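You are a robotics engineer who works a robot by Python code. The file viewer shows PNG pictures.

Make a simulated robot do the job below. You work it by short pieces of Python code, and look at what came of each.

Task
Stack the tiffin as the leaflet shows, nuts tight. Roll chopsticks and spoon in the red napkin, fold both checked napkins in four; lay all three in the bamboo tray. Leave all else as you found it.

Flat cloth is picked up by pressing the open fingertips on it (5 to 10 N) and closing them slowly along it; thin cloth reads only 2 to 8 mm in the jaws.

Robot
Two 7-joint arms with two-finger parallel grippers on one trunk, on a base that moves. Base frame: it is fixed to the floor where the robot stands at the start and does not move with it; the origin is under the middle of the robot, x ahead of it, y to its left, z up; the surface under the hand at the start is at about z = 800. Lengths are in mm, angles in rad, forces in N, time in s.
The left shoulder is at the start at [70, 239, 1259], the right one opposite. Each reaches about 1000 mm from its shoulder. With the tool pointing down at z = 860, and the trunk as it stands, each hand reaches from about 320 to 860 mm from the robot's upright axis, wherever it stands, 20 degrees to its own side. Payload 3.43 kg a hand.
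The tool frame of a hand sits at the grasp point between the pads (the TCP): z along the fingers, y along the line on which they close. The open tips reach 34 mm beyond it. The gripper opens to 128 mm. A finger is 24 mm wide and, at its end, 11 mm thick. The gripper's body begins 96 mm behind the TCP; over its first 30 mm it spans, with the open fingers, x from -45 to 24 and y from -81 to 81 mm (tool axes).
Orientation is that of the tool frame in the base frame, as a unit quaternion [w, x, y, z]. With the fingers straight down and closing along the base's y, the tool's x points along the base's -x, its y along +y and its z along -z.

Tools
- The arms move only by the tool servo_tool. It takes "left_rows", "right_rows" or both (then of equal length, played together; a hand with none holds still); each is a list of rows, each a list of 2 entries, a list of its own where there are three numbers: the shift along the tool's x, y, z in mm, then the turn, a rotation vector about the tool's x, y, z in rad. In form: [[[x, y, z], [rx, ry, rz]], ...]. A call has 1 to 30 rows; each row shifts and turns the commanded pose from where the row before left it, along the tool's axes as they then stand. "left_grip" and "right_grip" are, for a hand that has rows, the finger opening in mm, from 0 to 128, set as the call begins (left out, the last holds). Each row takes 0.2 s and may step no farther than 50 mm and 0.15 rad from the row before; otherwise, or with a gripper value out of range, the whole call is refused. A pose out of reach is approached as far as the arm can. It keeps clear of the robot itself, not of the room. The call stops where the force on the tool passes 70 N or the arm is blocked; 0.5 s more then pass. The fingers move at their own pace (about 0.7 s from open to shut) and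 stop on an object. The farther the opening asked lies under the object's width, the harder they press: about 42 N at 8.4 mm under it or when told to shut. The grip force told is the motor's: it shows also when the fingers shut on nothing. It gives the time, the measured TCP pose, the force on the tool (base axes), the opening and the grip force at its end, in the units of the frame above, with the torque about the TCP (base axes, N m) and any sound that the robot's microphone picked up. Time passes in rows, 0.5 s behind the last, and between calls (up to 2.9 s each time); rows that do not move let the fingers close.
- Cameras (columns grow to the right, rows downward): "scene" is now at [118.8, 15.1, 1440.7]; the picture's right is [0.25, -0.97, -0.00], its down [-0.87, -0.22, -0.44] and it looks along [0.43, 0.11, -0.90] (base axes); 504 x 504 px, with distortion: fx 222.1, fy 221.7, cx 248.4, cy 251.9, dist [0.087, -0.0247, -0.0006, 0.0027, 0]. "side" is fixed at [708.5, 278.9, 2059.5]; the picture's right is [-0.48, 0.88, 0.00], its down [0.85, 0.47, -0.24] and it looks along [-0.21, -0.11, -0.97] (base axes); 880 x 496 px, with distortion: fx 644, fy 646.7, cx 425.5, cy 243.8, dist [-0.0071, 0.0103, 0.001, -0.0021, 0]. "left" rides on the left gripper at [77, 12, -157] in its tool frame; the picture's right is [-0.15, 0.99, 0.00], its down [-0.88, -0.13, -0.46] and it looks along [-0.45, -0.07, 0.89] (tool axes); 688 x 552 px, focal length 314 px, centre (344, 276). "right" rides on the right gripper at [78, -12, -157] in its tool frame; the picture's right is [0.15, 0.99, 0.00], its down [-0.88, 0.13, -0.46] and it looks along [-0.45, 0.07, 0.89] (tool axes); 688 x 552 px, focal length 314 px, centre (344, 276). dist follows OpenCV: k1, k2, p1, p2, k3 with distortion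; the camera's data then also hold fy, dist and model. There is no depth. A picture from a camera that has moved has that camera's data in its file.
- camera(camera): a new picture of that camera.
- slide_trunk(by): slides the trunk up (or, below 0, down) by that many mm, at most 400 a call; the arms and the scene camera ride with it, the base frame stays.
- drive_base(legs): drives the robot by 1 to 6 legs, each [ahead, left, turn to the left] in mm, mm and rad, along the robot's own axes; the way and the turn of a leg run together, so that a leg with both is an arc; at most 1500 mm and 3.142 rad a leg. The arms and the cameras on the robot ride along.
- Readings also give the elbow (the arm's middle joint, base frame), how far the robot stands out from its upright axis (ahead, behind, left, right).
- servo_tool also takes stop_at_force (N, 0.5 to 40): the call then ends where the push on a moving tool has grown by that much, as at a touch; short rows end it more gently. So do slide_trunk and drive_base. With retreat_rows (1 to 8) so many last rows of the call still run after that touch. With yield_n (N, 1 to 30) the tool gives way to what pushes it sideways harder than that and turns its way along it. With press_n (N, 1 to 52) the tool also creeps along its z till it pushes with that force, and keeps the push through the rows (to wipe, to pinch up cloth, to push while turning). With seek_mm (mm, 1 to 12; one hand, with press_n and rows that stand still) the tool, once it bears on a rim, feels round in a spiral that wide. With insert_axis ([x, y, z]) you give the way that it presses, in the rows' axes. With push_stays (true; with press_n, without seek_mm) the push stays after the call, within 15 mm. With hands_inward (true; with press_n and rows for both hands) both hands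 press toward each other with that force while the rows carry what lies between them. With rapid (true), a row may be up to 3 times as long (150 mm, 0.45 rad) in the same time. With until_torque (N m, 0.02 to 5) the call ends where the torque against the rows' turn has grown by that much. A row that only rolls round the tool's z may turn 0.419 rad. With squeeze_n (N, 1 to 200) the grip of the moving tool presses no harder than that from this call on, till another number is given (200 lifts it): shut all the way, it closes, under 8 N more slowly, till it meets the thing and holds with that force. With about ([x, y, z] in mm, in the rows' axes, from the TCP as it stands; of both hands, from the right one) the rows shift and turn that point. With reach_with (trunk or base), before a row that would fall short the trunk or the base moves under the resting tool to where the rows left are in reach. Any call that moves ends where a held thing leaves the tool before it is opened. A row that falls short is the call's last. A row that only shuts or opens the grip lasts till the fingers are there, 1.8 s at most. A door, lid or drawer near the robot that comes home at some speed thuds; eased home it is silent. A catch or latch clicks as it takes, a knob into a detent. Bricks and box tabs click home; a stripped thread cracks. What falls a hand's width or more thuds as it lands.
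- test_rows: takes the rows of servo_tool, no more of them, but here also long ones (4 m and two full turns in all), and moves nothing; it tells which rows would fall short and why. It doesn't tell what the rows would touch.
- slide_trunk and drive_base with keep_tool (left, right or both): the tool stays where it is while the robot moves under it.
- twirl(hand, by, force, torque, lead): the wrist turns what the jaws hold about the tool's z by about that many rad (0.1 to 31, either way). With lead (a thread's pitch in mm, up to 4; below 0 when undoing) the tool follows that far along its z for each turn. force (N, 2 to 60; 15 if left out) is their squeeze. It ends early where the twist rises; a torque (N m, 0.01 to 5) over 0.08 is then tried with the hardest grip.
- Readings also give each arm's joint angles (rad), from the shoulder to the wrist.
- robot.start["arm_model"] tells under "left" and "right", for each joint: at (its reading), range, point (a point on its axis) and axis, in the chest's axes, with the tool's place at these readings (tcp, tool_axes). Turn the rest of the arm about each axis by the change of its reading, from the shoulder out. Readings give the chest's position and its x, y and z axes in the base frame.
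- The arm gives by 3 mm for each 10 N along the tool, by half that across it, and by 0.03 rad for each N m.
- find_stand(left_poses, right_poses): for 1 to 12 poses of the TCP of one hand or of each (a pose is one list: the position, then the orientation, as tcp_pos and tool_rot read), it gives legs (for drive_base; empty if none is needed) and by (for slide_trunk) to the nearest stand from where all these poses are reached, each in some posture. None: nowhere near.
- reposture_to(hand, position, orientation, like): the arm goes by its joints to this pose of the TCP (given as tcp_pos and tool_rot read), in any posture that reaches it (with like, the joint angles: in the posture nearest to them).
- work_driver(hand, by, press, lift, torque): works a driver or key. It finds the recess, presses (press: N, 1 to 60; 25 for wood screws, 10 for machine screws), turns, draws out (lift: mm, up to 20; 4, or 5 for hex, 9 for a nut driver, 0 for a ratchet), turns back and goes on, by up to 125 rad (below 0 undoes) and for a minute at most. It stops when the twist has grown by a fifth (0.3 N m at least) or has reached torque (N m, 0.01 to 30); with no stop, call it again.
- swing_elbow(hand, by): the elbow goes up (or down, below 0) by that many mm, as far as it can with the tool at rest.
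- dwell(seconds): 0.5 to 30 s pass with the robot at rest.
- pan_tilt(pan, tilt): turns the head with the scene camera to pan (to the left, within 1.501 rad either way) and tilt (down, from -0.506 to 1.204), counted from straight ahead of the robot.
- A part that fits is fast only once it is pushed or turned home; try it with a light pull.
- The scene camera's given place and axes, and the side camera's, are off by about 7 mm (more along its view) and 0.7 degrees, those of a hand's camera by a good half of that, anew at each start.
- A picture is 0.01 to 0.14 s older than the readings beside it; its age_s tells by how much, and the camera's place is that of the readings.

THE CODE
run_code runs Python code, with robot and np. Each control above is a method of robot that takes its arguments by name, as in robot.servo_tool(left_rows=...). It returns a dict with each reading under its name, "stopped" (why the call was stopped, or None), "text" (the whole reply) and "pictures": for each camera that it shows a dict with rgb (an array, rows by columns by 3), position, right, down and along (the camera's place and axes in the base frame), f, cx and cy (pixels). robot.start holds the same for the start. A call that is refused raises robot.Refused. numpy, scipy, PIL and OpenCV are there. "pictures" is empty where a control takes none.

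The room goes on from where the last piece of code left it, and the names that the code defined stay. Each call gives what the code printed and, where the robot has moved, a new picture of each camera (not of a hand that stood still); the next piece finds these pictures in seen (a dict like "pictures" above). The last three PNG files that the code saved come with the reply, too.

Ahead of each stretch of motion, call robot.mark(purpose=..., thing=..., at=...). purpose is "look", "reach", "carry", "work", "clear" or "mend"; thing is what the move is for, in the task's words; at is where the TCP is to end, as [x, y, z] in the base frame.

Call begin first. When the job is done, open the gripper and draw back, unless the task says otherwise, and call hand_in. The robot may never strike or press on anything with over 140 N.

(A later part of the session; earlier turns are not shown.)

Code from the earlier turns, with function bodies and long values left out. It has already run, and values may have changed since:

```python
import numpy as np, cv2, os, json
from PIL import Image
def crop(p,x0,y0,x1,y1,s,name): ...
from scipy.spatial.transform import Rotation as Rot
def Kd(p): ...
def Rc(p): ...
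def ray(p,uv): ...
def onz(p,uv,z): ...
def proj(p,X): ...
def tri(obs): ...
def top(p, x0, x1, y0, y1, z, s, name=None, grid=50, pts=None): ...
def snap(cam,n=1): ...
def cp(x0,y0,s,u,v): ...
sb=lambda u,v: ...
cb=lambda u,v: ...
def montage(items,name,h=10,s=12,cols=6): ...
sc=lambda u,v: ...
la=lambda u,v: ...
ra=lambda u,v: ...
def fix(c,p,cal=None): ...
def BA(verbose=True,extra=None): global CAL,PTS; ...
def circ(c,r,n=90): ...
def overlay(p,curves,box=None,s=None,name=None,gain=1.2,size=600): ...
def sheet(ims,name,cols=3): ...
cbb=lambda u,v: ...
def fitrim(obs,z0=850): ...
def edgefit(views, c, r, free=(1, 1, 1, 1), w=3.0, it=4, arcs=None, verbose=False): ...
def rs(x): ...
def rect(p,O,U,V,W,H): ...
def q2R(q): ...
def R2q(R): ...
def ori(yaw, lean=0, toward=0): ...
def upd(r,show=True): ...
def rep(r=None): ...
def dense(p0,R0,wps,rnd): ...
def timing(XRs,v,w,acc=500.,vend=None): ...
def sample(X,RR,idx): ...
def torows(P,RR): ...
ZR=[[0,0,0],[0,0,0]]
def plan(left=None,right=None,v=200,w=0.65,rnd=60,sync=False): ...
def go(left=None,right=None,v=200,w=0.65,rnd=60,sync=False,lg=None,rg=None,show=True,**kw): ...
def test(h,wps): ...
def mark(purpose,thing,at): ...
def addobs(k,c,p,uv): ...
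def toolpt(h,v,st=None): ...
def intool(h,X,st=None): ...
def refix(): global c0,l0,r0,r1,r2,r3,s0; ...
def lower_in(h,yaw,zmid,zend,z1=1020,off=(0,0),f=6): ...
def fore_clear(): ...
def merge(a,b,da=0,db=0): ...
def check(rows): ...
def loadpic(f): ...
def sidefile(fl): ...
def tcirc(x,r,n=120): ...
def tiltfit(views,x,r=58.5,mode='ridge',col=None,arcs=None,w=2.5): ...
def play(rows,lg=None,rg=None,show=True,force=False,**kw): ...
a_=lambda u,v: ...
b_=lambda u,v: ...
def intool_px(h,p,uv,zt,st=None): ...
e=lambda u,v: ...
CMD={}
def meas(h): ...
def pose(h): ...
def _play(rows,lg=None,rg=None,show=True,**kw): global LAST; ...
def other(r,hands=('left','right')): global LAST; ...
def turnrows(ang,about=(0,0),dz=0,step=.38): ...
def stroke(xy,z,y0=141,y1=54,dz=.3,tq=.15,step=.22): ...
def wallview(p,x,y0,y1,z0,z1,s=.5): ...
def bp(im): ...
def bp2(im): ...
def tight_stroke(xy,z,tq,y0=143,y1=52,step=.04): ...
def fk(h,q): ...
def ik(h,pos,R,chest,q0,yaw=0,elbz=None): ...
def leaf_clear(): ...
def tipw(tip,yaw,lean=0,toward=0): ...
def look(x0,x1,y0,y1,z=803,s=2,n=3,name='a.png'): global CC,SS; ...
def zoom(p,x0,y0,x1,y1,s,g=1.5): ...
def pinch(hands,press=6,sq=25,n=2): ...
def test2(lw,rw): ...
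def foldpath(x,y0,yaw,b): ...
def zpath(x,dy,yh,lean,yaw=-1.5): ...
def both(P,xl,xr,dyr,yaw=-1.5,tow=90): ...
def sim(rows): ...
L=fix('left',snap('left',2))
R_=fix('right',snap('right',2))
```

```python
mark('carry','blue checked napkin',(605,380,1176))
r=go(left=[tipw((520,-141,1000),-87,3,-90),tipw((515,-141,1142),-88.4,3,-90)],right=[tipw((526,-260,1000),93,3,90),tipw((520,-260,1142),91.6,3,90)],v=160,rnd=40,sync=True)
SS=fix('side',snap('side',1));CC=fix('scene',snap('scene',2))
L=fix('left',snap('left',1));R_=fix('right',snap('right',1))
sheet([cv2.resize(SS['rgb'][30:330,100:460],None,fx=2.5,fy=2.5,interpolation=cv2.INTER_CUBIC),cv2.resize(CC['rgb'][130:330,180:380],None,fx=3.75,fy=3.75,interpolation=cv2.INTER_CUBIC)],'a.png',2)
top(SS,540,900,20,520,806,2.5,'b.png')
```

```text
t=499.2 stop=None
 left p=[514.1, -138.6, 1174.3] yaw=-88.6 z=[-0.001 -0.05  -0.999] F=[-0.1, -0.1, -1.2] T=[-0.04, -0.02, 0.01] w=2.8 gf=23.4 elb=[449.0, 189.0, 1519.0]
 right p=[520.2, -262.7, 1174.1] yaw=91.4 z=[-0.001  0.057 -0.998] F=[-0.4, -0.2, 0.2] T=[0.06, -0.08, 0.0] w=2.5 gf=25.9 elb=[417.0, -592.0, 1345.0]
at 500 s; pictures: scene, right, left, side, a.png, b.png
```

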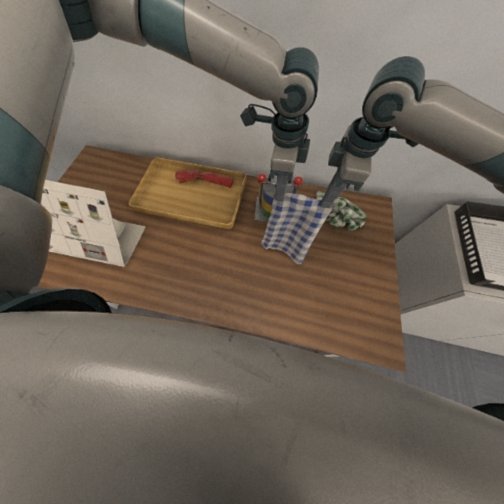

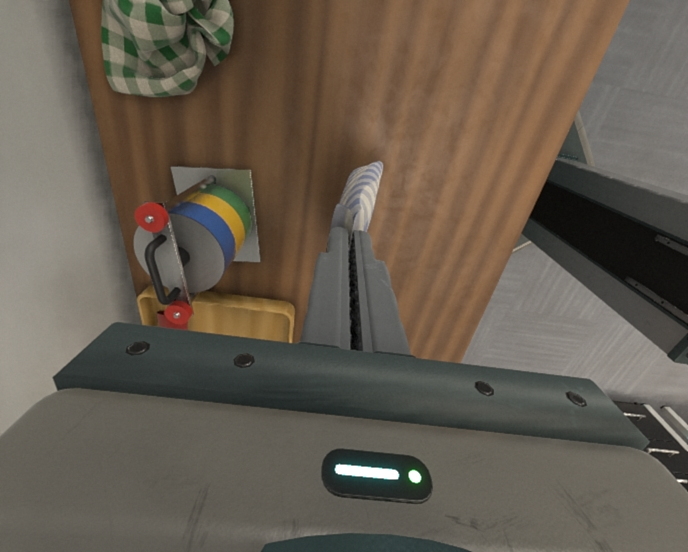

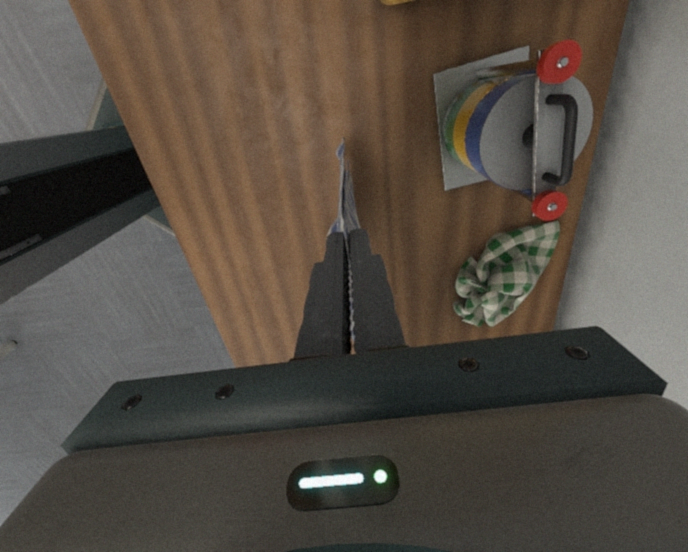

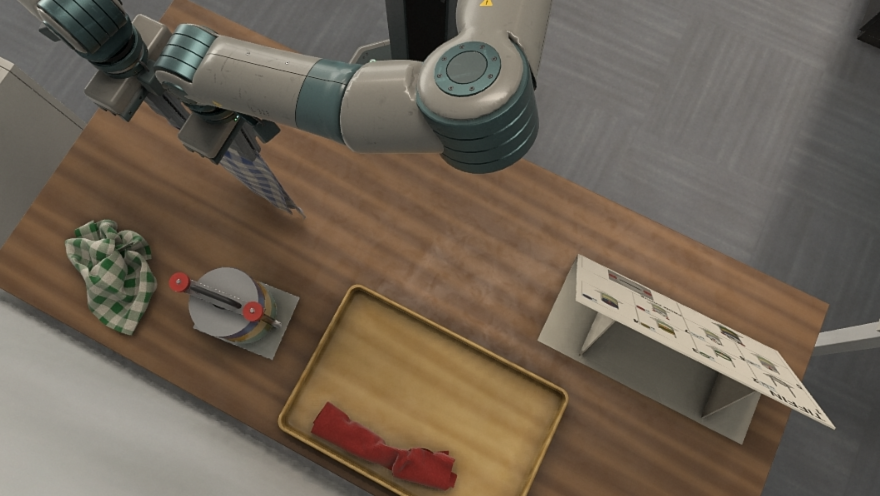

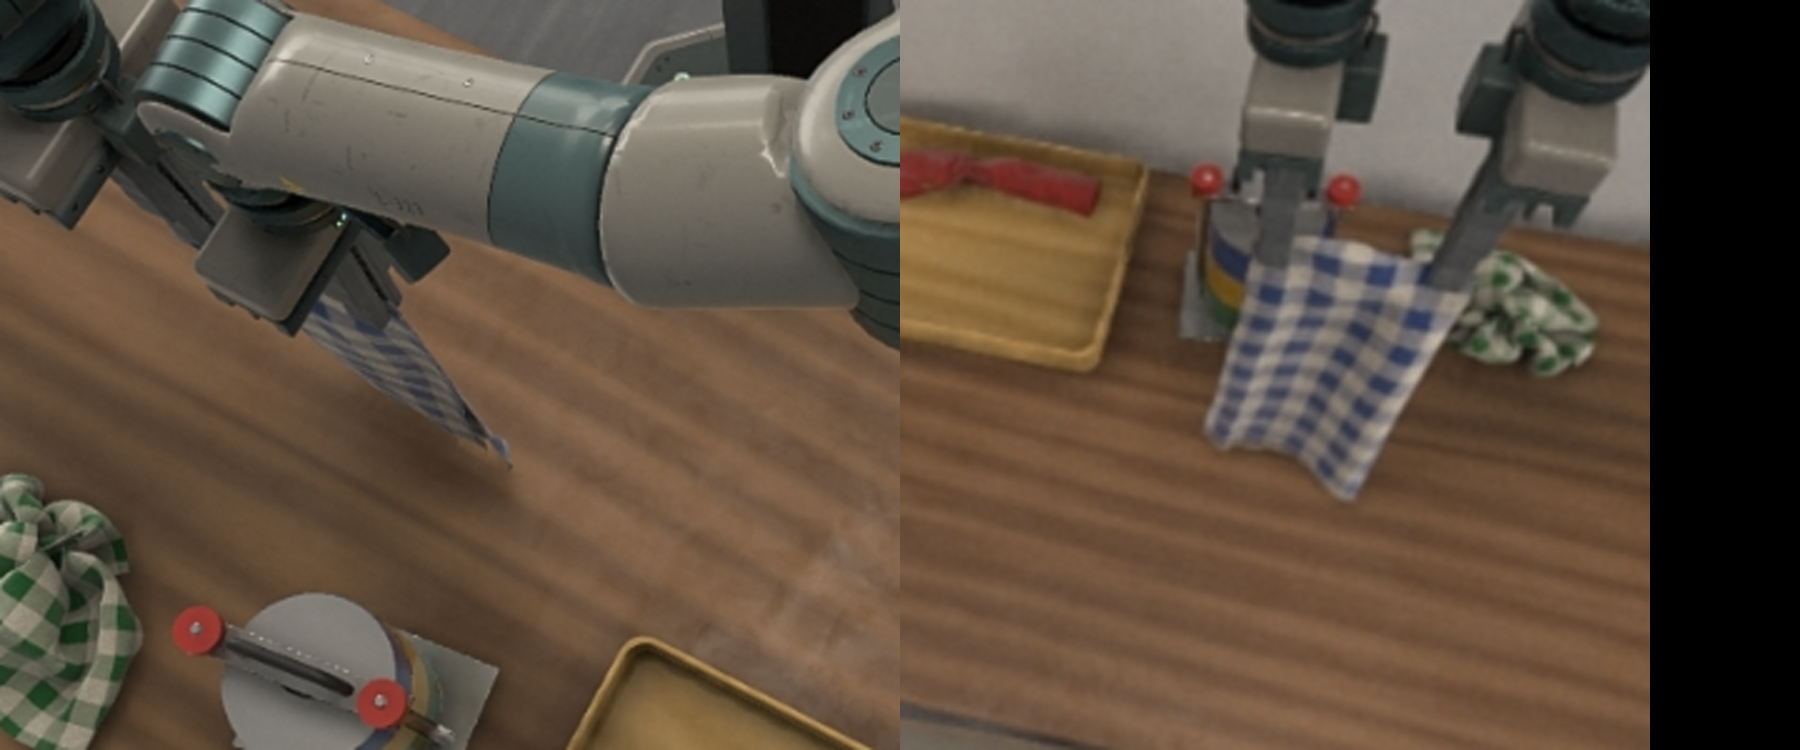

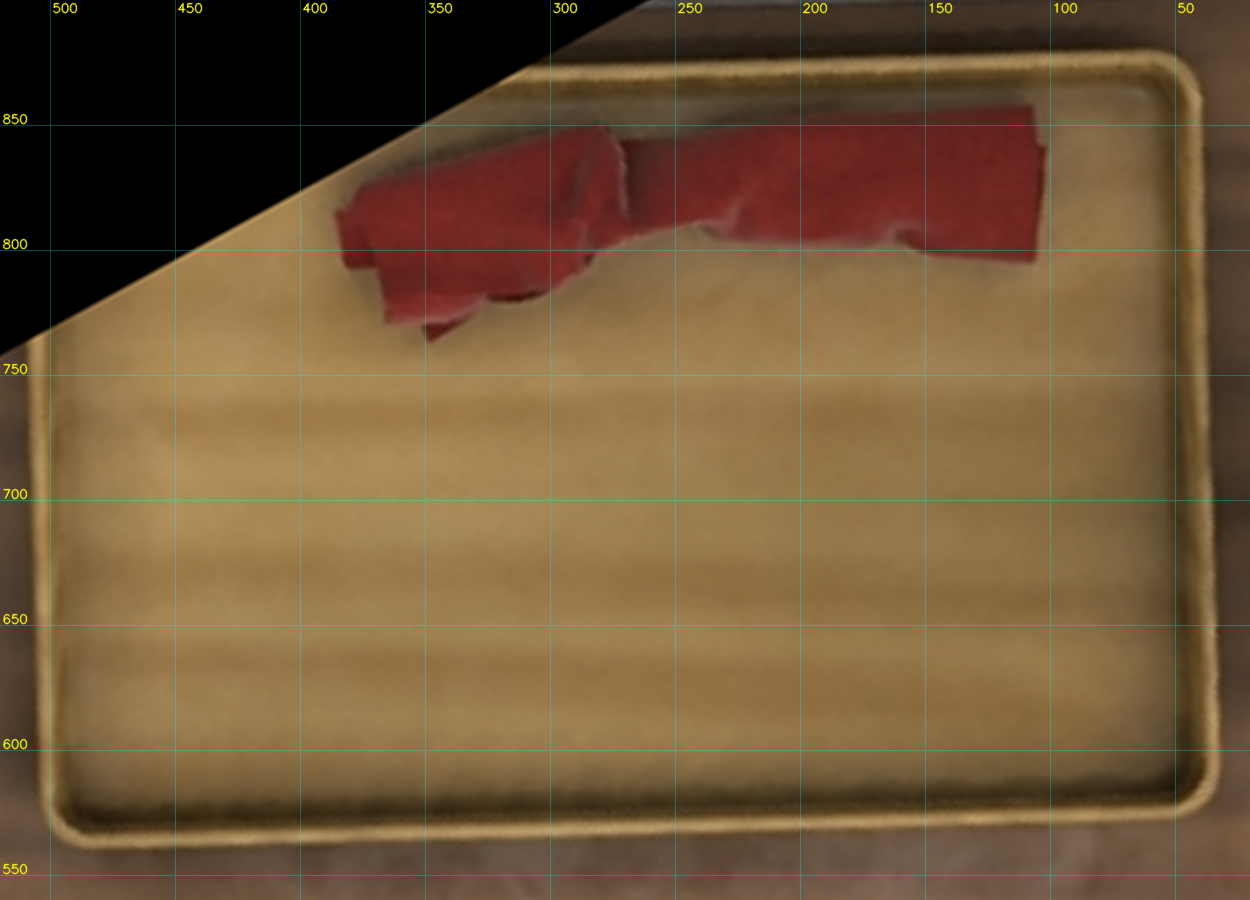

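```python
r=robot.drive_base(legs=[[85,560,0]]);other(r)
print(r['stopped'],[l for l in r['text'].split('\n') if 'robot x' in l or 'chest pos' in l])
print(leaf_clear())
if not r['stopped']:
    pl,pr=toolpt('left',[0,0,34]),toolpt('right',[0,0,34]);print(pl,pr)
    r=go(left=[tipw((746,441,1125),-88.4,3,-90)],right=[tipw((752,321,1125),91.6,3,90)],v=90,sync=True)
SS=fix('side',snap('side',1));CC=fix('scene',snap('scene',2))
L=fix('left',snap('left',1));R_=fix('right',snap('right',1))
Image.fromarray(CC['rgb'][60:330,150:420]).resize((1080,1080),Image.LANCZOS).save('c.png')
```

```text
t=505.2 stop=None
 left p=[595.1, 418.8, 1174.0] yaw=-88.4 z=[ 0.001 -0.051 -0.999] F=[-0.2, -0.4, -0.7] T=[0.01, -0.06, 0.03] w=2.8 gf=23.6 elb=[529.0, 746.0, 1519.0]
 right p=[601.4, 294.8, 1174.2] yaw=91.6 z=[-0.001  0.054 -0.999] F=[-0.6, 0.1, 0.8] T=[0.0, -0.13, 0.01] w=2.5 gf=26.1 elb=[499.0, -36.0, 1345.0]
None ['robot x, y, heading: [53.8, 384.3, 0.004]', 'chest position: [60.3, 386.2, 1449.5]']
(370, 460)
[ 595.12446664  417.07020847 1140.04403995] [ 601.37417601  296.62575603 1140.24906558]
t=507.9 stop=None
 left p=[746.1, 442.5, 1159.0] yaw=-88.4 z=[-0.002 -0.051 -0.999] F=[-0.5, 0.2, -0.6] T=[-0.11, -0.11, 0.01] w=2.8 gf=23.1 elb=[541.0, 716.0, 1482.0]
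 right p=[751.8, 317.8, 1159.2] yaw=91.6 z=[-0.002  0.055 -0.998] F=[-0.5, 0.7, 0.4] T=[-0.09, -0.11, 0.0] w=2.5 gf=26.2 elb=[532.0, 44.0, 1361.0]
at 509 s; pictures: scene, right, left, side, c.png
```

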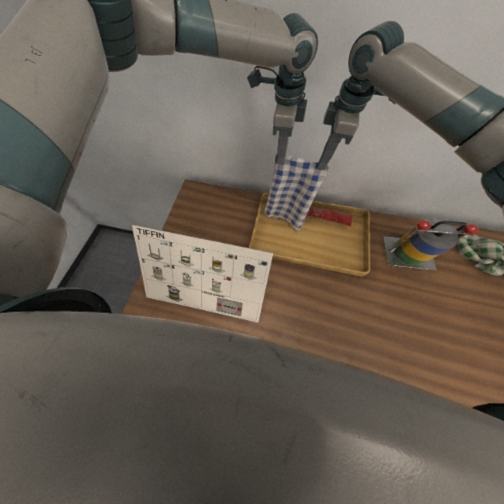

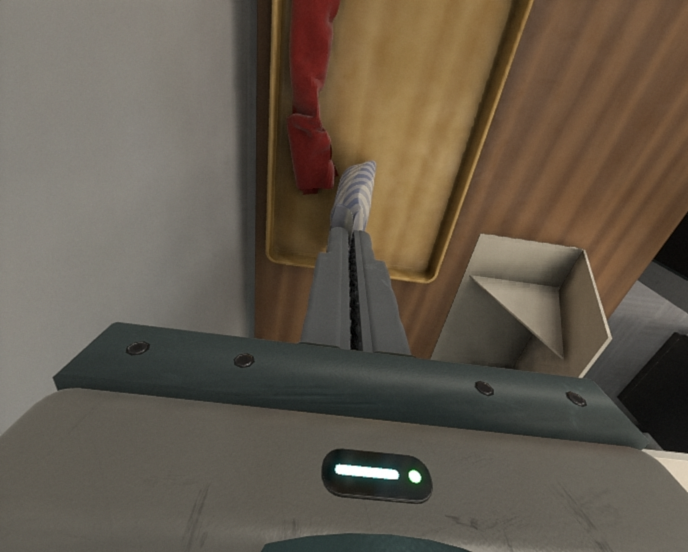

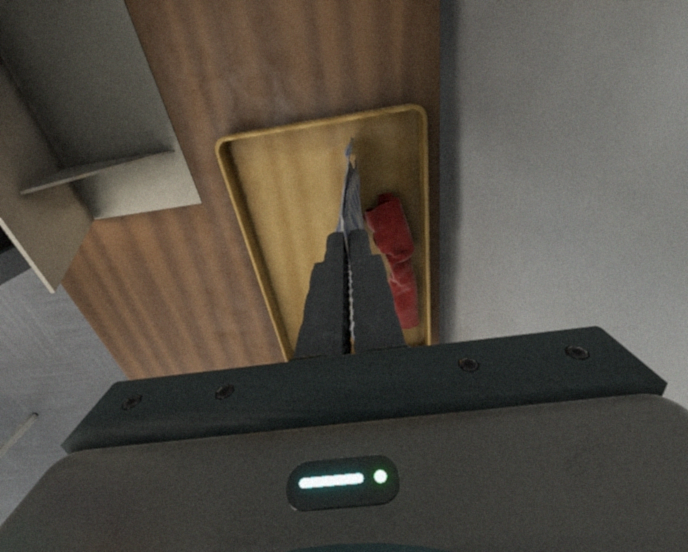

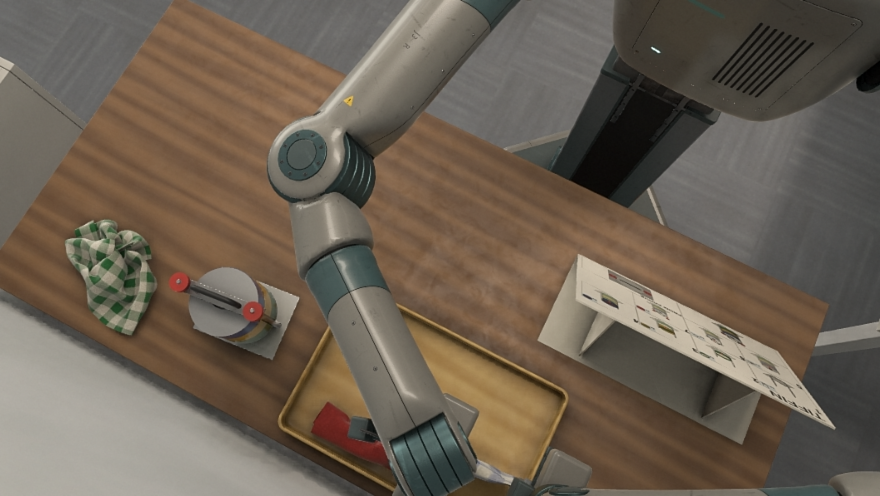

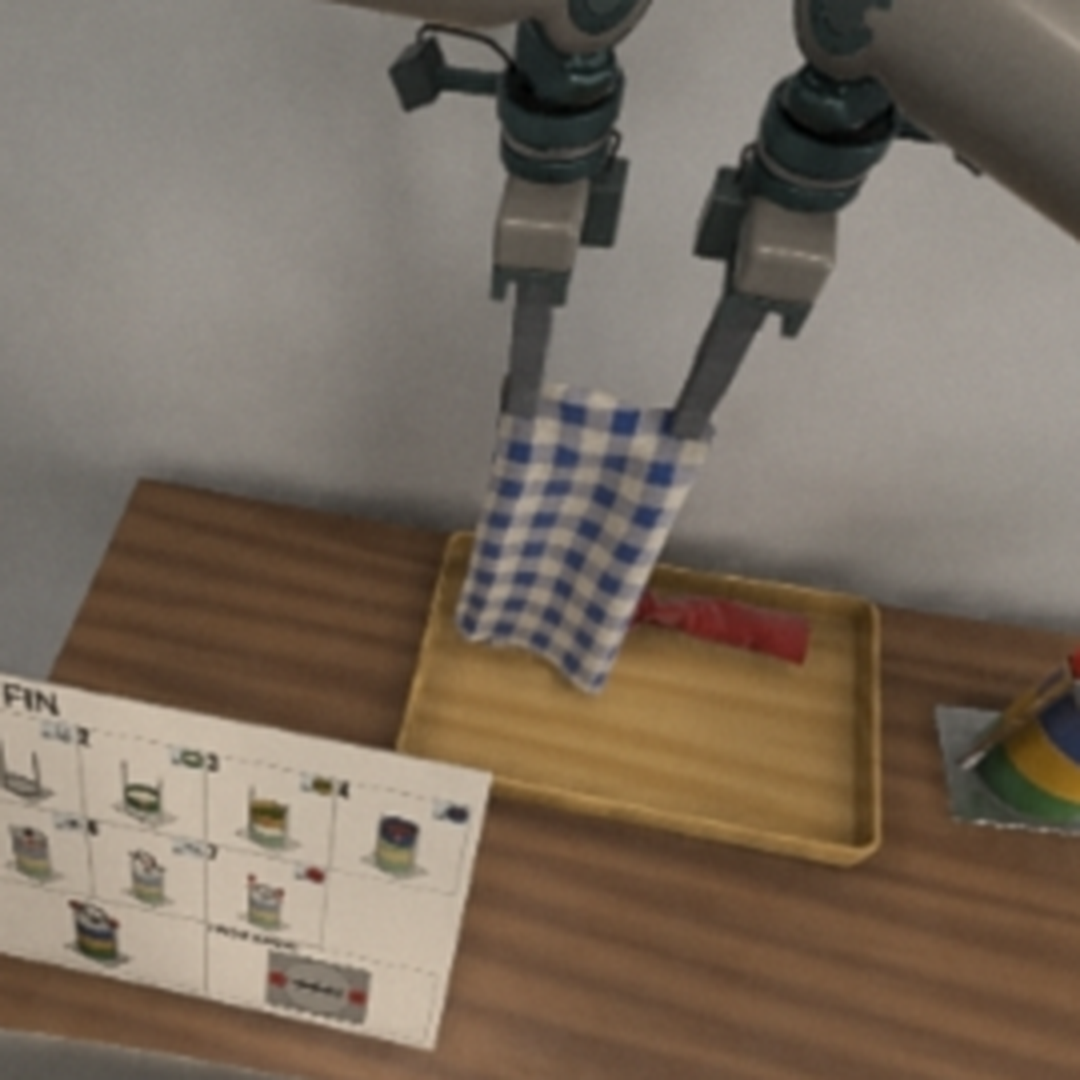

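```python
L=fix('left',snap('left',1));R_=fix('right',snap('right',1));CC=fix('scene',snap('scene',1))
print(tri([(CC,(265.5,218.8)),(L,(349,143))]),tri([(CC,(299.3,233.5)),(R_,(373,162))]))
sheet([top(L,540,900,220,520,806,2),top(R_,540,900,220,520,806,2),top(CC,540,900,220,520,806,2)],'b.png',3)
```

```text
(array([755.67510031, 463.61829781, 794.12153745]), [1.6, 1.6]) (array([711.4537794 , 313.48324692, 804.69674759]), [5.2, 5.2])
at 509 s; pictures: b.png
```

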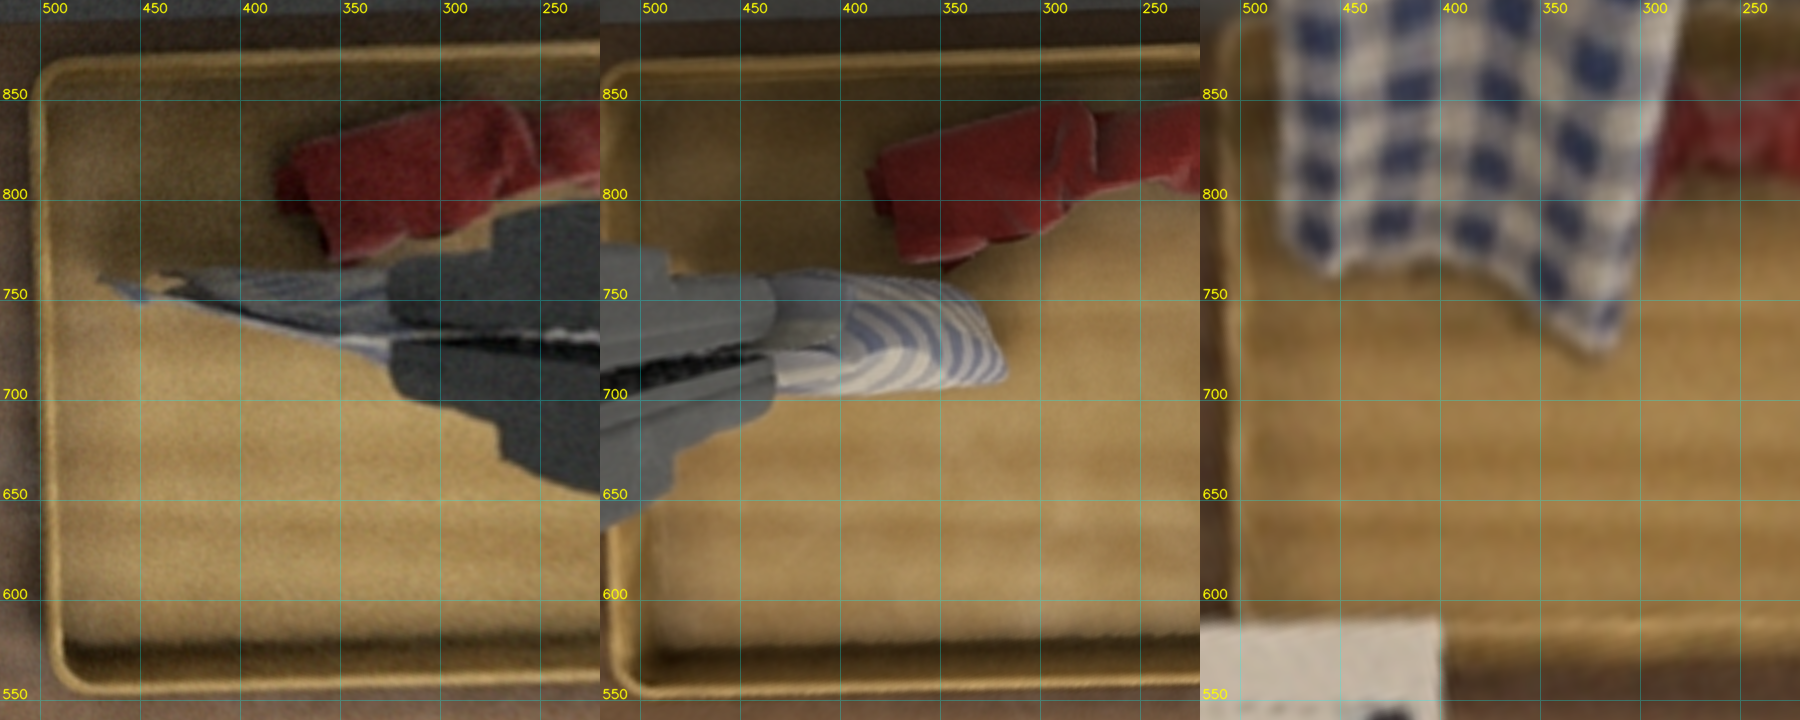

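```python
def pair(x,z,lx,yl=441,yr=321,dxr=6,side=3,yaw=1.6):
    # lx: lean of the fingers toward +x (deg); side: lean toward each other
    out=[]
    for (xx,y,yw,s) in((x,yl,-90+yaw,-1),(x+dxr,yr,90+yaw,1)):
        ln=np.hypot(lx,side);out.append(tipw((xx,y,z),yw,ln,np.degrees(np.arctan2(s*side,lx))))
    return out
def pairs(P,**k):
    W=[pair(*p,**k) for p in P];return dict(left=[w[0] for w in W],right=[w[1] for w in W])
mark('work','blue checked napkin',pair(562,925,-16)[0][0])
r=go(**pairs([(756,1112,0),(722,1101,-2),(686,1083,-5),(640,1045,-9),(562,925,-16)]),v=110,rnd=18,sync=True)
print(leaf_clear())
SS=fix('side',snap('side',1));CC=fix('scene',snap('scene',2))
L=fix('left',snap('left',2));R_=fix('right',snap('right',2))
sheet([top(L,540,820,260,520,807,2.4),top(R_,540,820,260,520,807,2.4),top(SS,540,820,260,520,807,2.4)],'b.png',3)
```

```text
t=512.2 stop=None
 left p=[571.0, 442.2, 957.9] yaw=-88.5 z=[-0.27  -0.05  -0.962] F=[0.4, -0.9, -0.4] T=[0.13, 0.07, -0.05] w=2.8 gf=23.2 elb=[528.0, 730.0, 1355.0]
 right p=[576.7, 319.2, 958.0] yaw=91.8 z=[-0.27   0.056 -0.961] F=[-0.4, 0.2, 0.8] T=[-0.01, -0.12, -0.01] w=2.5 gf=25.6 elb=[469.0, 14.0, 1230.0]
(214, 300)
at 512 s; pictures: scene, right, left, side, b.png
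```

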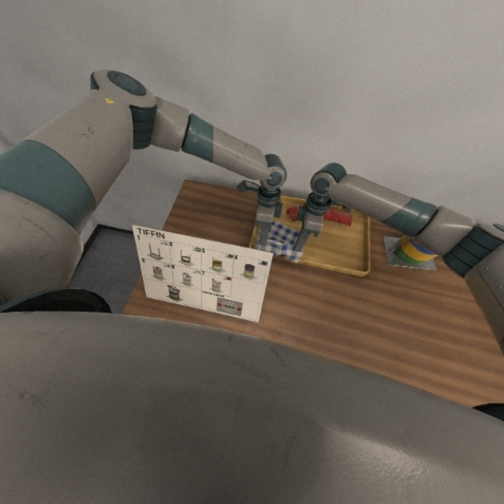

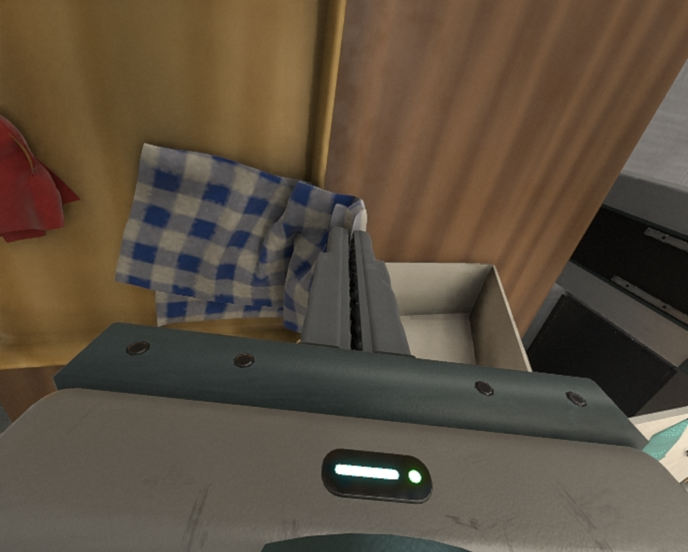

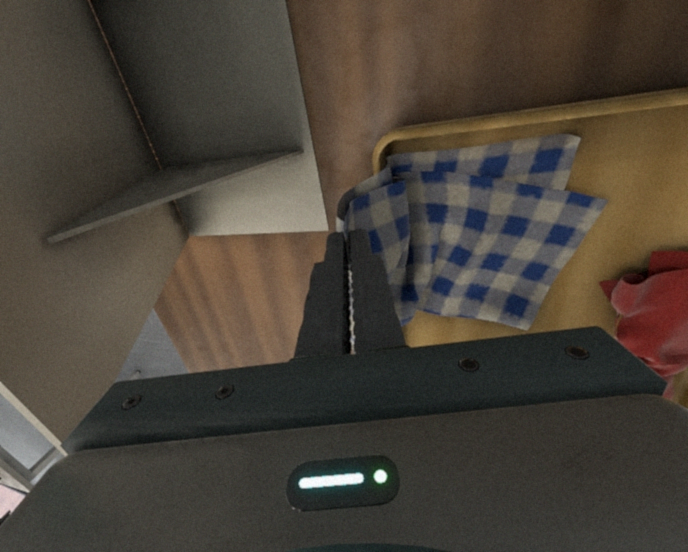

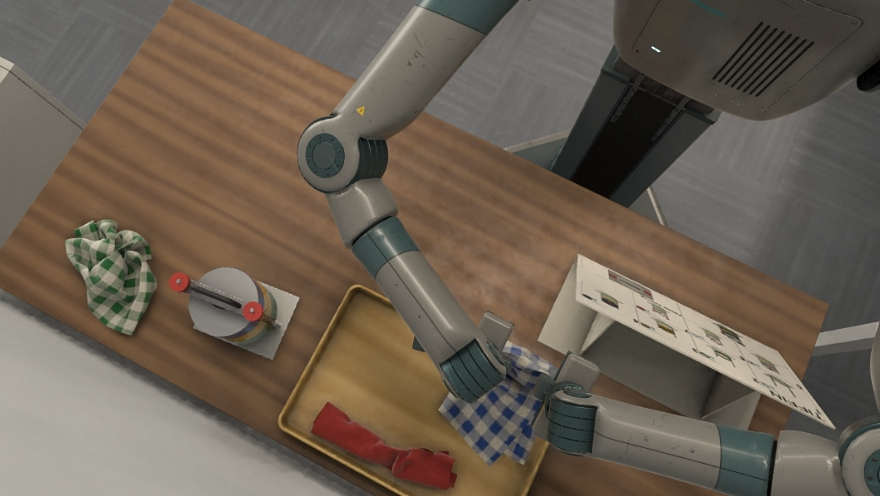

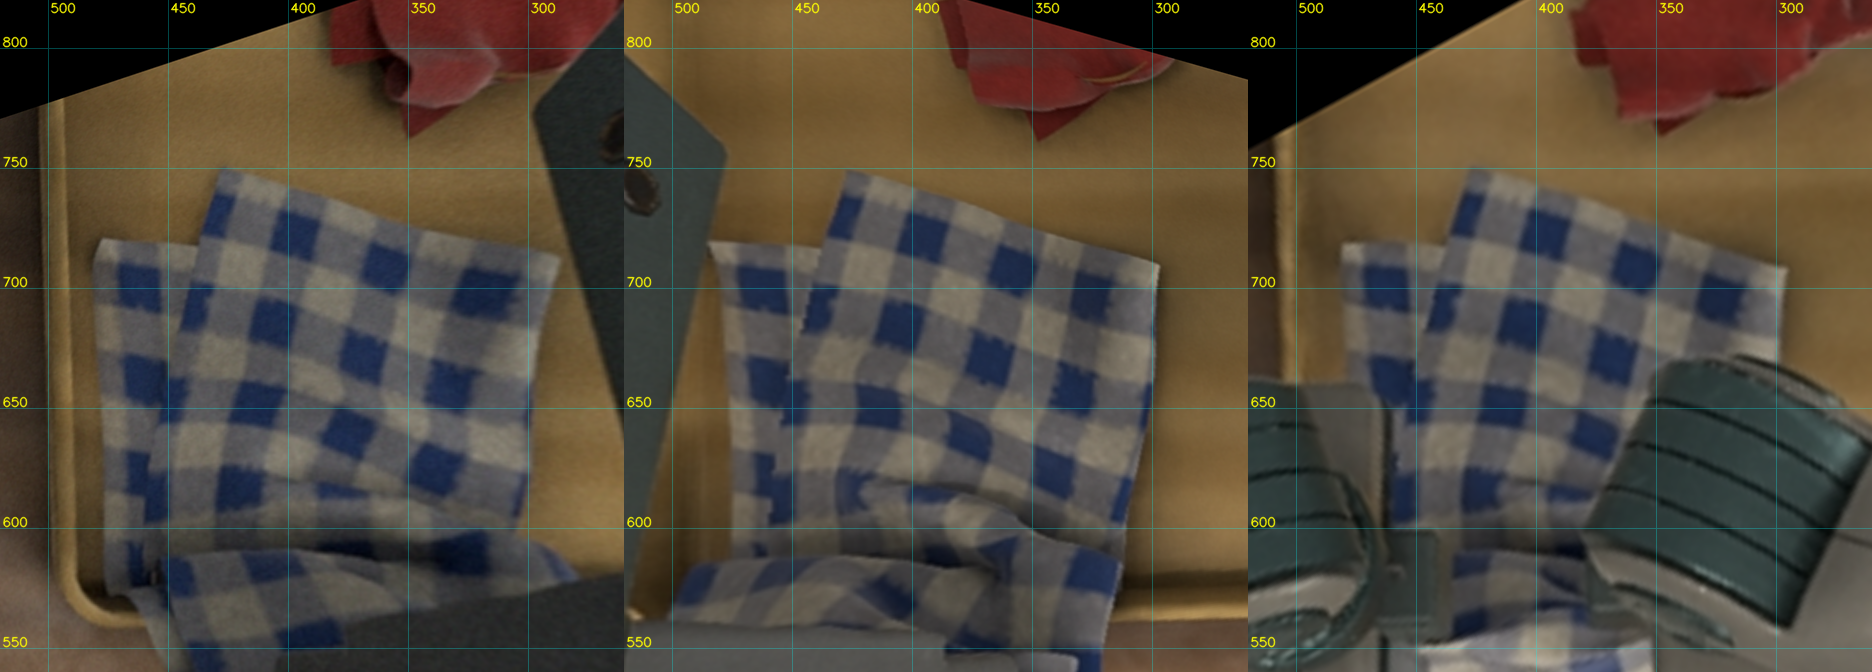

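```python
mark('mend','blue checked napkin',pair(620,1148,0)[0][0])
r=go(**pairs([(610,1030,-8),(622,1148,0)]),v=150,rnd=40,sync=True)
r=robot.drive_base(legs=[[-36,-325,0]]);other(r)
print(r['stopped'],[l for l in r['text'].split('\n') if 'robot x' in l or 'chest pos' in l])
def frame(c,z,ang,sep=120,side=3,lead=0,skew=6):
    # both hands round the middle c; ang: turn of the pair from side-by-side; lead: lean of the fingers along the pair's forward direction
    Rz=Rot.from_euler('z',ang,degrees=True);out=[]
    for s,yw in((1,-90),(-1,90)):
        p=np.array([c[0],c[1],z])+Rz.apply([-s*skew/2*0,s*sep/2,0])
        out.append(tipw(p,yw+ang,np.hypot(lead,side),ang+np.degrees(np.arctan2(-s*side,lead))))
    return out
def frames(P,**k):
    W=[frame(*p,**k) if len(p)==3 else frame(*p[:3],lead=p[3],**k) for p in P];return dict(left=[w[0] for w in W],right=[w[1] for w in W])
print(toolpt('left',[0,0,34]),toolpt('right',[0,0,34]))
P1=[((586-150*t,56-215*t),1148-25*t,2+88*t) for t in np.linspace(0,1,7)[1:]]
P2=[((436,-150),1103,90),((436,-110),1090,90),((436,-60),1062,90),((436,120),900,90),((436,190),830,90),((436,190),806,90)]
W=frames(P1+P2,sep=121);print(test2(W['left'],W['right']))
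```

```text
t=515.2 stop=None
 left p=[622.8, 442.7, 1182.0] yaw=-88.5 z=[-0.004 -0.05  -0.999] F=[-0.3, 0.1, -0.6] T=[-0.03, -0.03, 0.01] w=2.8 gf=22.8 elb=[523.0, 765.0, 1517.0]
 right p=[628.5, 319.3, 1182.0] yaw=91.7 z=[-0.005  0.049 -0.999] F=[-0.4, -0.1, 0.0] T=[0.03, -0.1, -0.02] w=2.5 gf=26.2 elb=[514.0, -4.0, 1348.0]
t=518.4 stop=None
 left p=[590.0, 123.7, 1181.7] yaw=-88.4 z=[-0.003 -0.055 -0.998] F=[-0.7, -0.3, -0.6] T=[0.03, -0.13, 0.0] w=2.8 gf=23.6 elb=[489.0, 446.0, 1517.0]
 right p=[595.1, -0.4, 1181.3] yaw=91.8 z=[-0.001  0.054 -0.999] F=[-0.5, 0.4, 0.4] T=[-0.06, -0.08, 0.0] w=2.5 gf=26.3 elb=[481.0, -326.0, 1347.0]
None ['robot x, y, heading: [22.5, 66.5, 0.003]', 'chest position: [27.4, 65.2, 1447.6]']
[ 589.88236999  121.82423963 1147.75198553] [ 595.0715948     1.4256794  1147.34906352]
every row is in reach
at 519 s; pictures: scene, right, left, side
```

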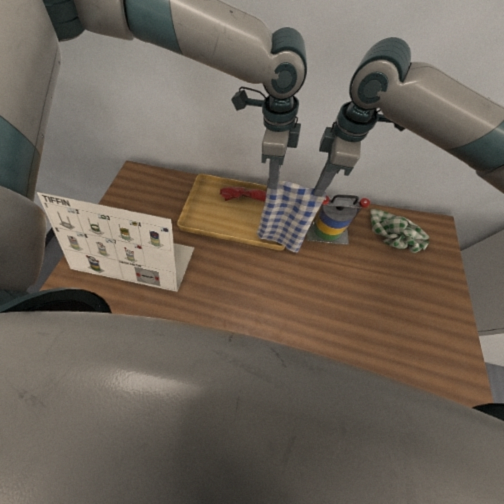

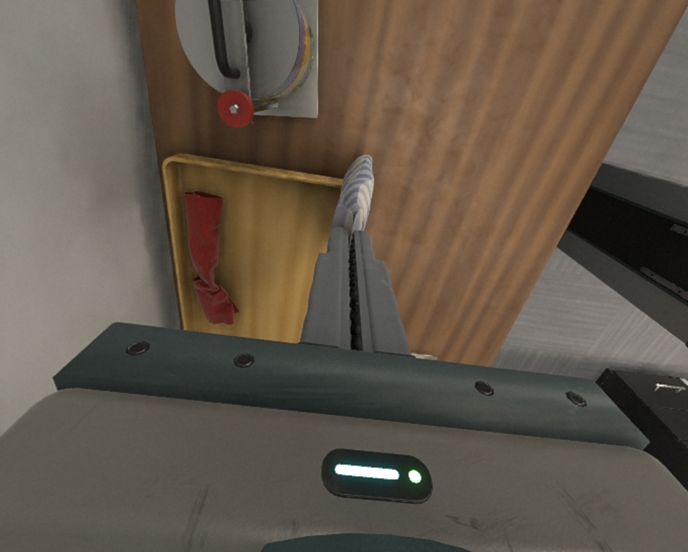

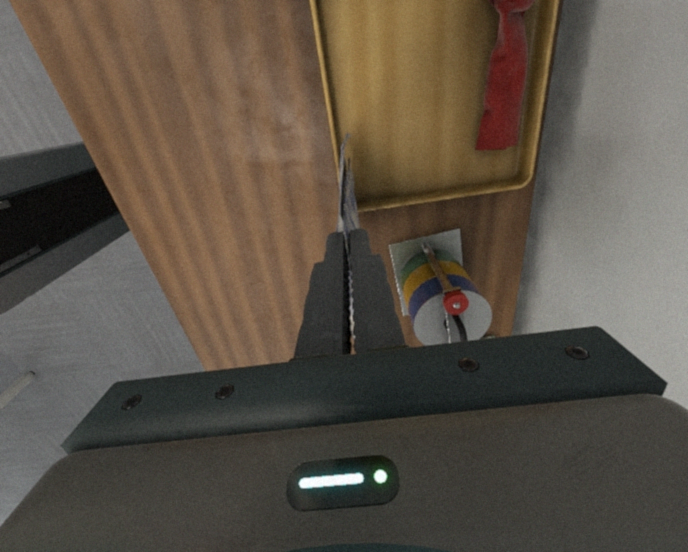

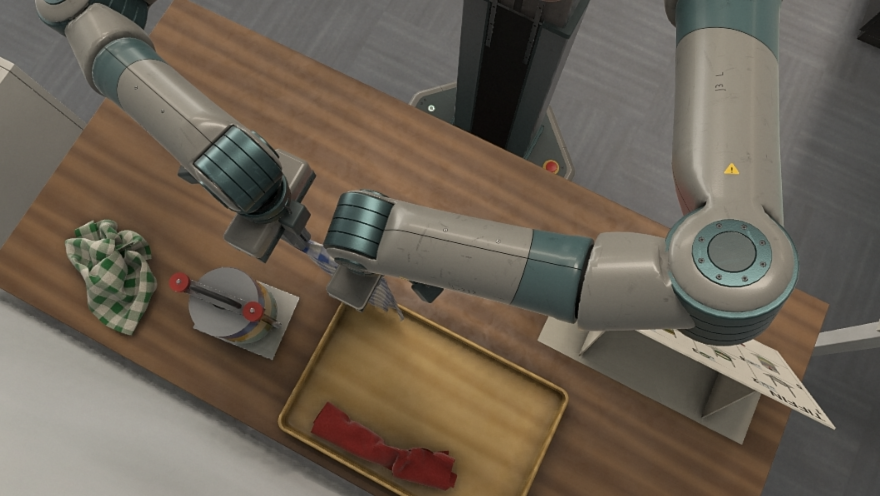

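```python
for sep in (40,80,100,110):
    W=frames(P1+P2,sep=sep);print(sep,test2(W['left'],W['right'])[:230])
```

```text
40 left hand would fall short: row 1, 2, 3, 4, 5, 6, 7, 8 (row 1: the arm would meet the other arm; short by 20.0 mm and 0.052 rad; another posture of the arm reaches the last pose; with reach_with the robot looks for a place from wh
80 every row is in reach
100 every row is in reach
110 every row is in reach
at 519 s; pictures: scene, side
```

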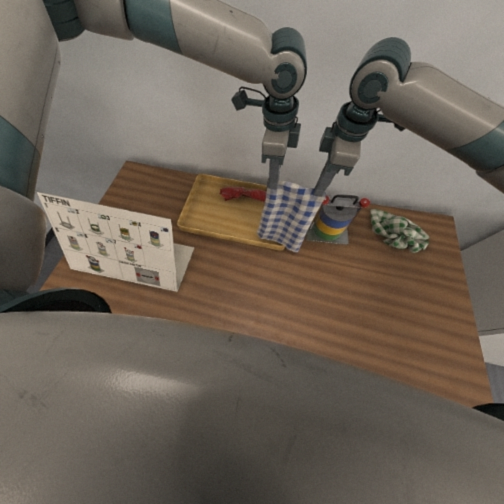

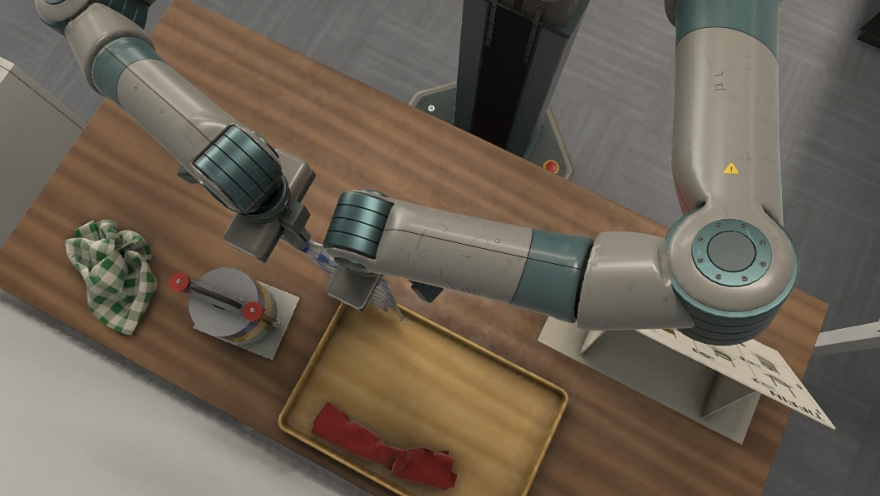

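```python
mark('mend','blue checked napkin',(376,195,841))
P1=[((592-156*t,62-227*t),1148-26*t,4+88*t) for t in np.linspace(0,1,7)[1:]]
W=frames(P1,sep=120)
a=plan(**W,v=170,w=0.55,rnd=30,sync=True)
r=play(a)
if not r['stopped']:
    P2=[((436,-150),1101,92),((436,-110),1088,92),((436,-55),1058,92),((436,130),890,92),((436,196),836,92),((436,195),807,92)]
    r=go(**frames(P2,sep=120),v=140,rnd=20,sync=True)
print(leaf_clear())
look(280,580,-160,280,z=803,s=2,n=2,name='a.png')
```

```text
t=522.7 stop=None
 left p=[373.9, -168.4, 1155.4] yaw=2.1 z=[ 0.054  0.003 -0.999] F=[-0.5, 0.8, -0.7] T=[-0.14, -0.09, -0.02] w=2.8 gf=23.4 elb=[475.0, 127.0, 1512.0]
 right p=[497.7, -164.2, 1155.4] yaw=-177.9 z=[-0.05  -0.003 -0.999] F=[-0.2, 0.0, -0.1] T=[-0.01, -0.05, -0.01] w=2.5 gf=25.9 elb=[385.0, -475.0, 1358.0]
t=528.2 stop=None
 left p=[374.1, 192.9, 840.6] yaw=1.9 z=[ 0.054  0.001 -0.999] F=[-0.4, 0.4, 0.0] T=[-0.08, -0.08, -0.01] w=2.8 gf=23.5 elb=[431.0, 473.0, 1250.0]
 right p=[498.1, 197.3, 841.2] yaw=-177.9 z=[-0.052 -0.005 -0.999] F=[-0.6, 0.3, 0.9] T=[-0.05, -0.12, -0.01] w=2.5 gf=25.8 elb=[419.0, -115.0, 1176.0]
(131, 186)
at 528 s; pictures: scene, right, left, side, a.png
```

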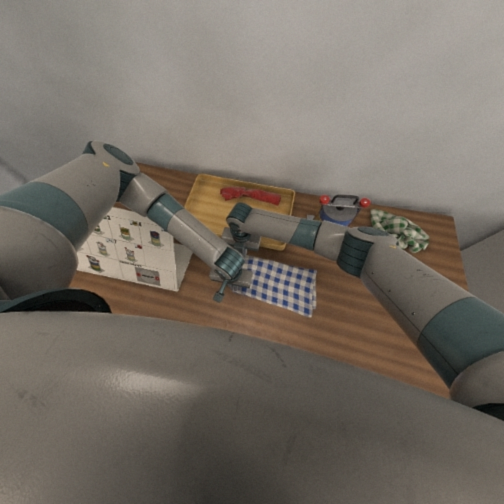

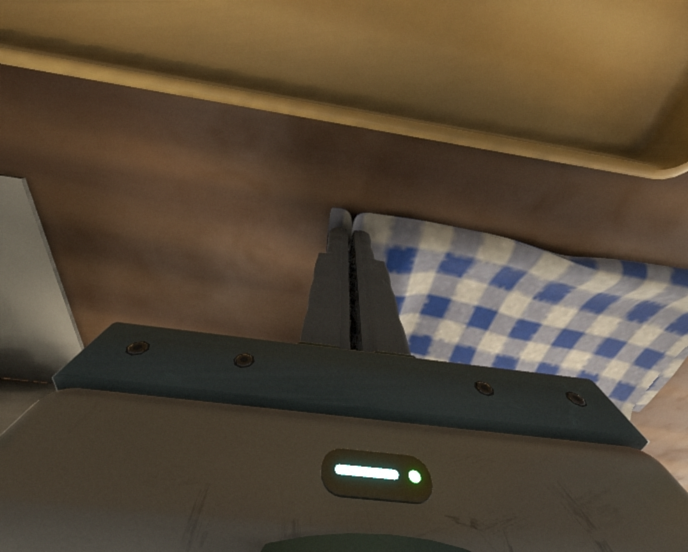

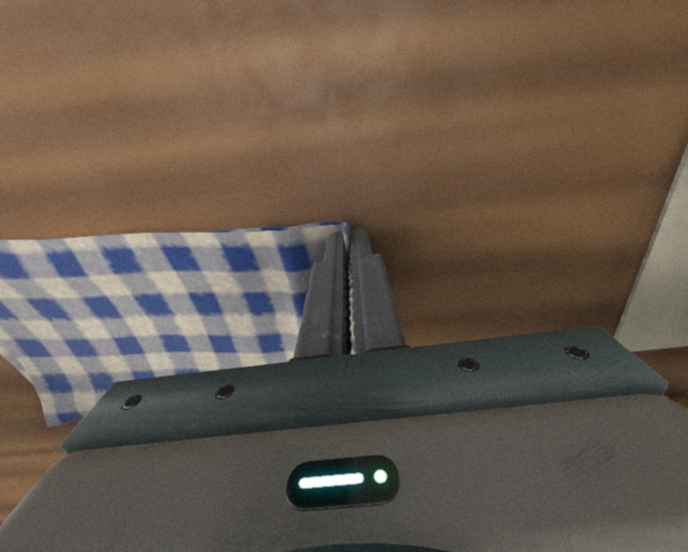

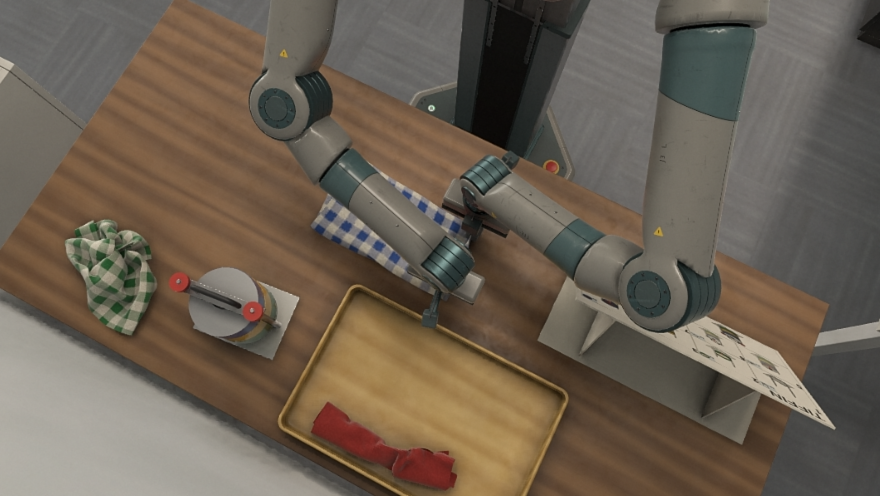

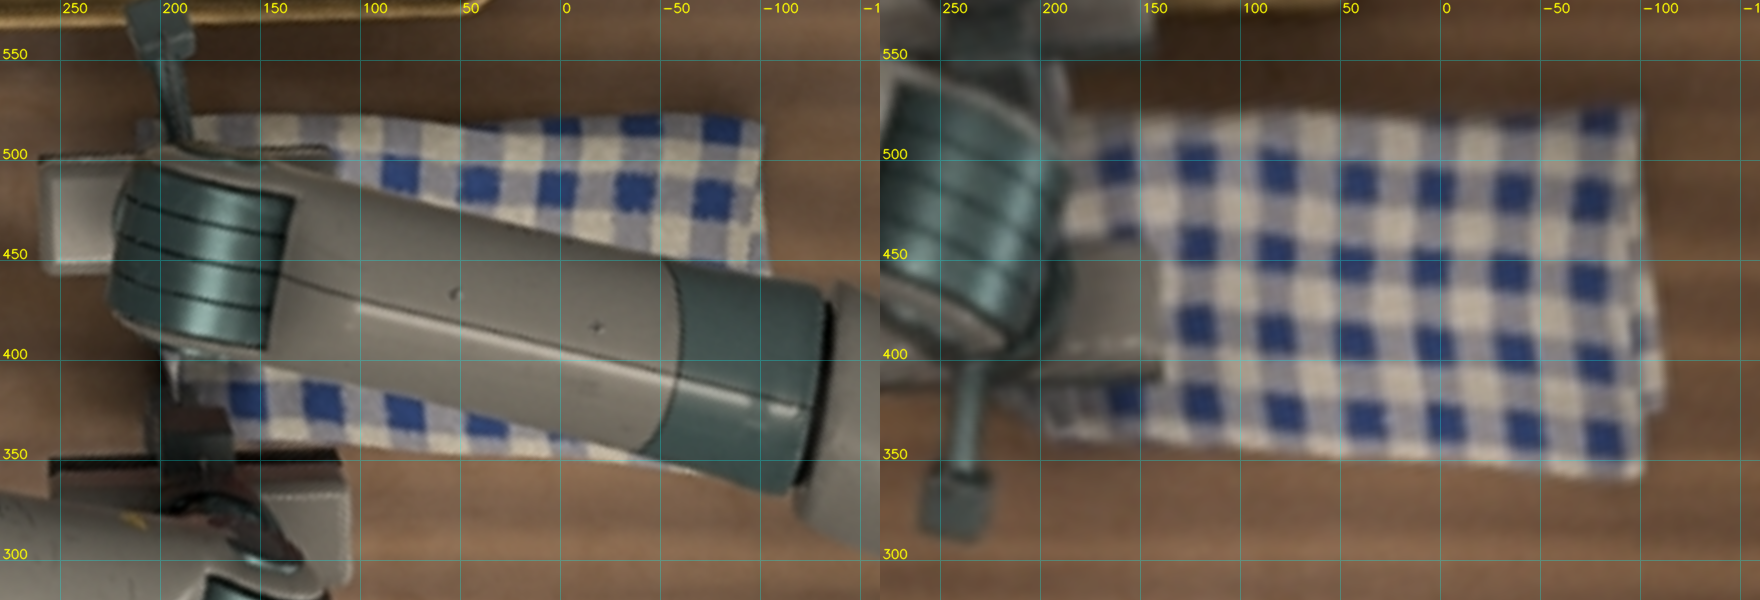

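```python
mark('mend','blue checked napkin',(374,215,836))
r=go(**frames([((436,195),803.2,92)],sep=120),v=20,sync=True,show=False)
r=play({h:[ZR]*2 for h in('left','right')},press_n=6,force=True)
def shift(h,d,n):
    R=pose(h)[1];return [[list(map(float,R.inv().apply(np.array(d,float)/n))),[0,0,0]]]*n
r=play({h:shift(h,(-0.7,20,0),3) for h in('left','right')},lg=44,rg=44,press_n=6,force=True)
L=fix('left',snap('left',2));R_=fix('right',snap('right',2))
sheet([top(L,320,480,100,270,803,4,grid=20),top(R_,400,560,100,270,803,4,grid=20)],'b.png',2)
sheet([cv2.resize(L['rgb'][130:370,170:470],None,fx=3,fy=3,interpolation=cv2.INTER_CUBIC),cv2.resize(R_['rgb'][130:370,230:530],None,fx=3,fy=3,interpolation=cv2.INTER_CUBIC)],'a.png',2)
```

```text
t=529.8 stop=None
 left p=[374.3, 192.6, 836.3] yaw=1.9 z=[ 0.052  0.001 -0.999] F=[-1.0, 2.1, 4.9] T=[-0.19, -0.15, -0.02] w=2.8 gf=23.5 elb=[430.0, 472.0, 1248.0]
 right p=[497.8, 197.4, 836.8] yaw=-177.9 z=[-0.05  -0.003 -0.999] F=[0.1, -0.2, 3.3] T=[0.07, -0.16, -0.03] w=2.5 gf=25.6 elb=[417.0, -114.0, 1174.0]
t=531.0 stop=None
 left p=[374.0, 211.7, 836.0] yaw=1.9 z=[ 0.05  -0.009 -0.999] F=[-0.5, -1.2, 4.3] T=[-0.21, -0.1, 0.03] w=44.2 gf=0.4 elb=[422.0, 492.0, 1252.0]
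 right p=[496.9, 217.1, 836.6] yaw=-177.9 z=[-0.05   0.001 -0.999] F=[-0.4, -1.9, 5.8] T=[0.13, -0.12, -0.02] w=44.0 gf=0.0 elb=[414.0, -94.0, 1175.0]
at 531 s; pictures: scene, right, left, side, b.png, a.png
```

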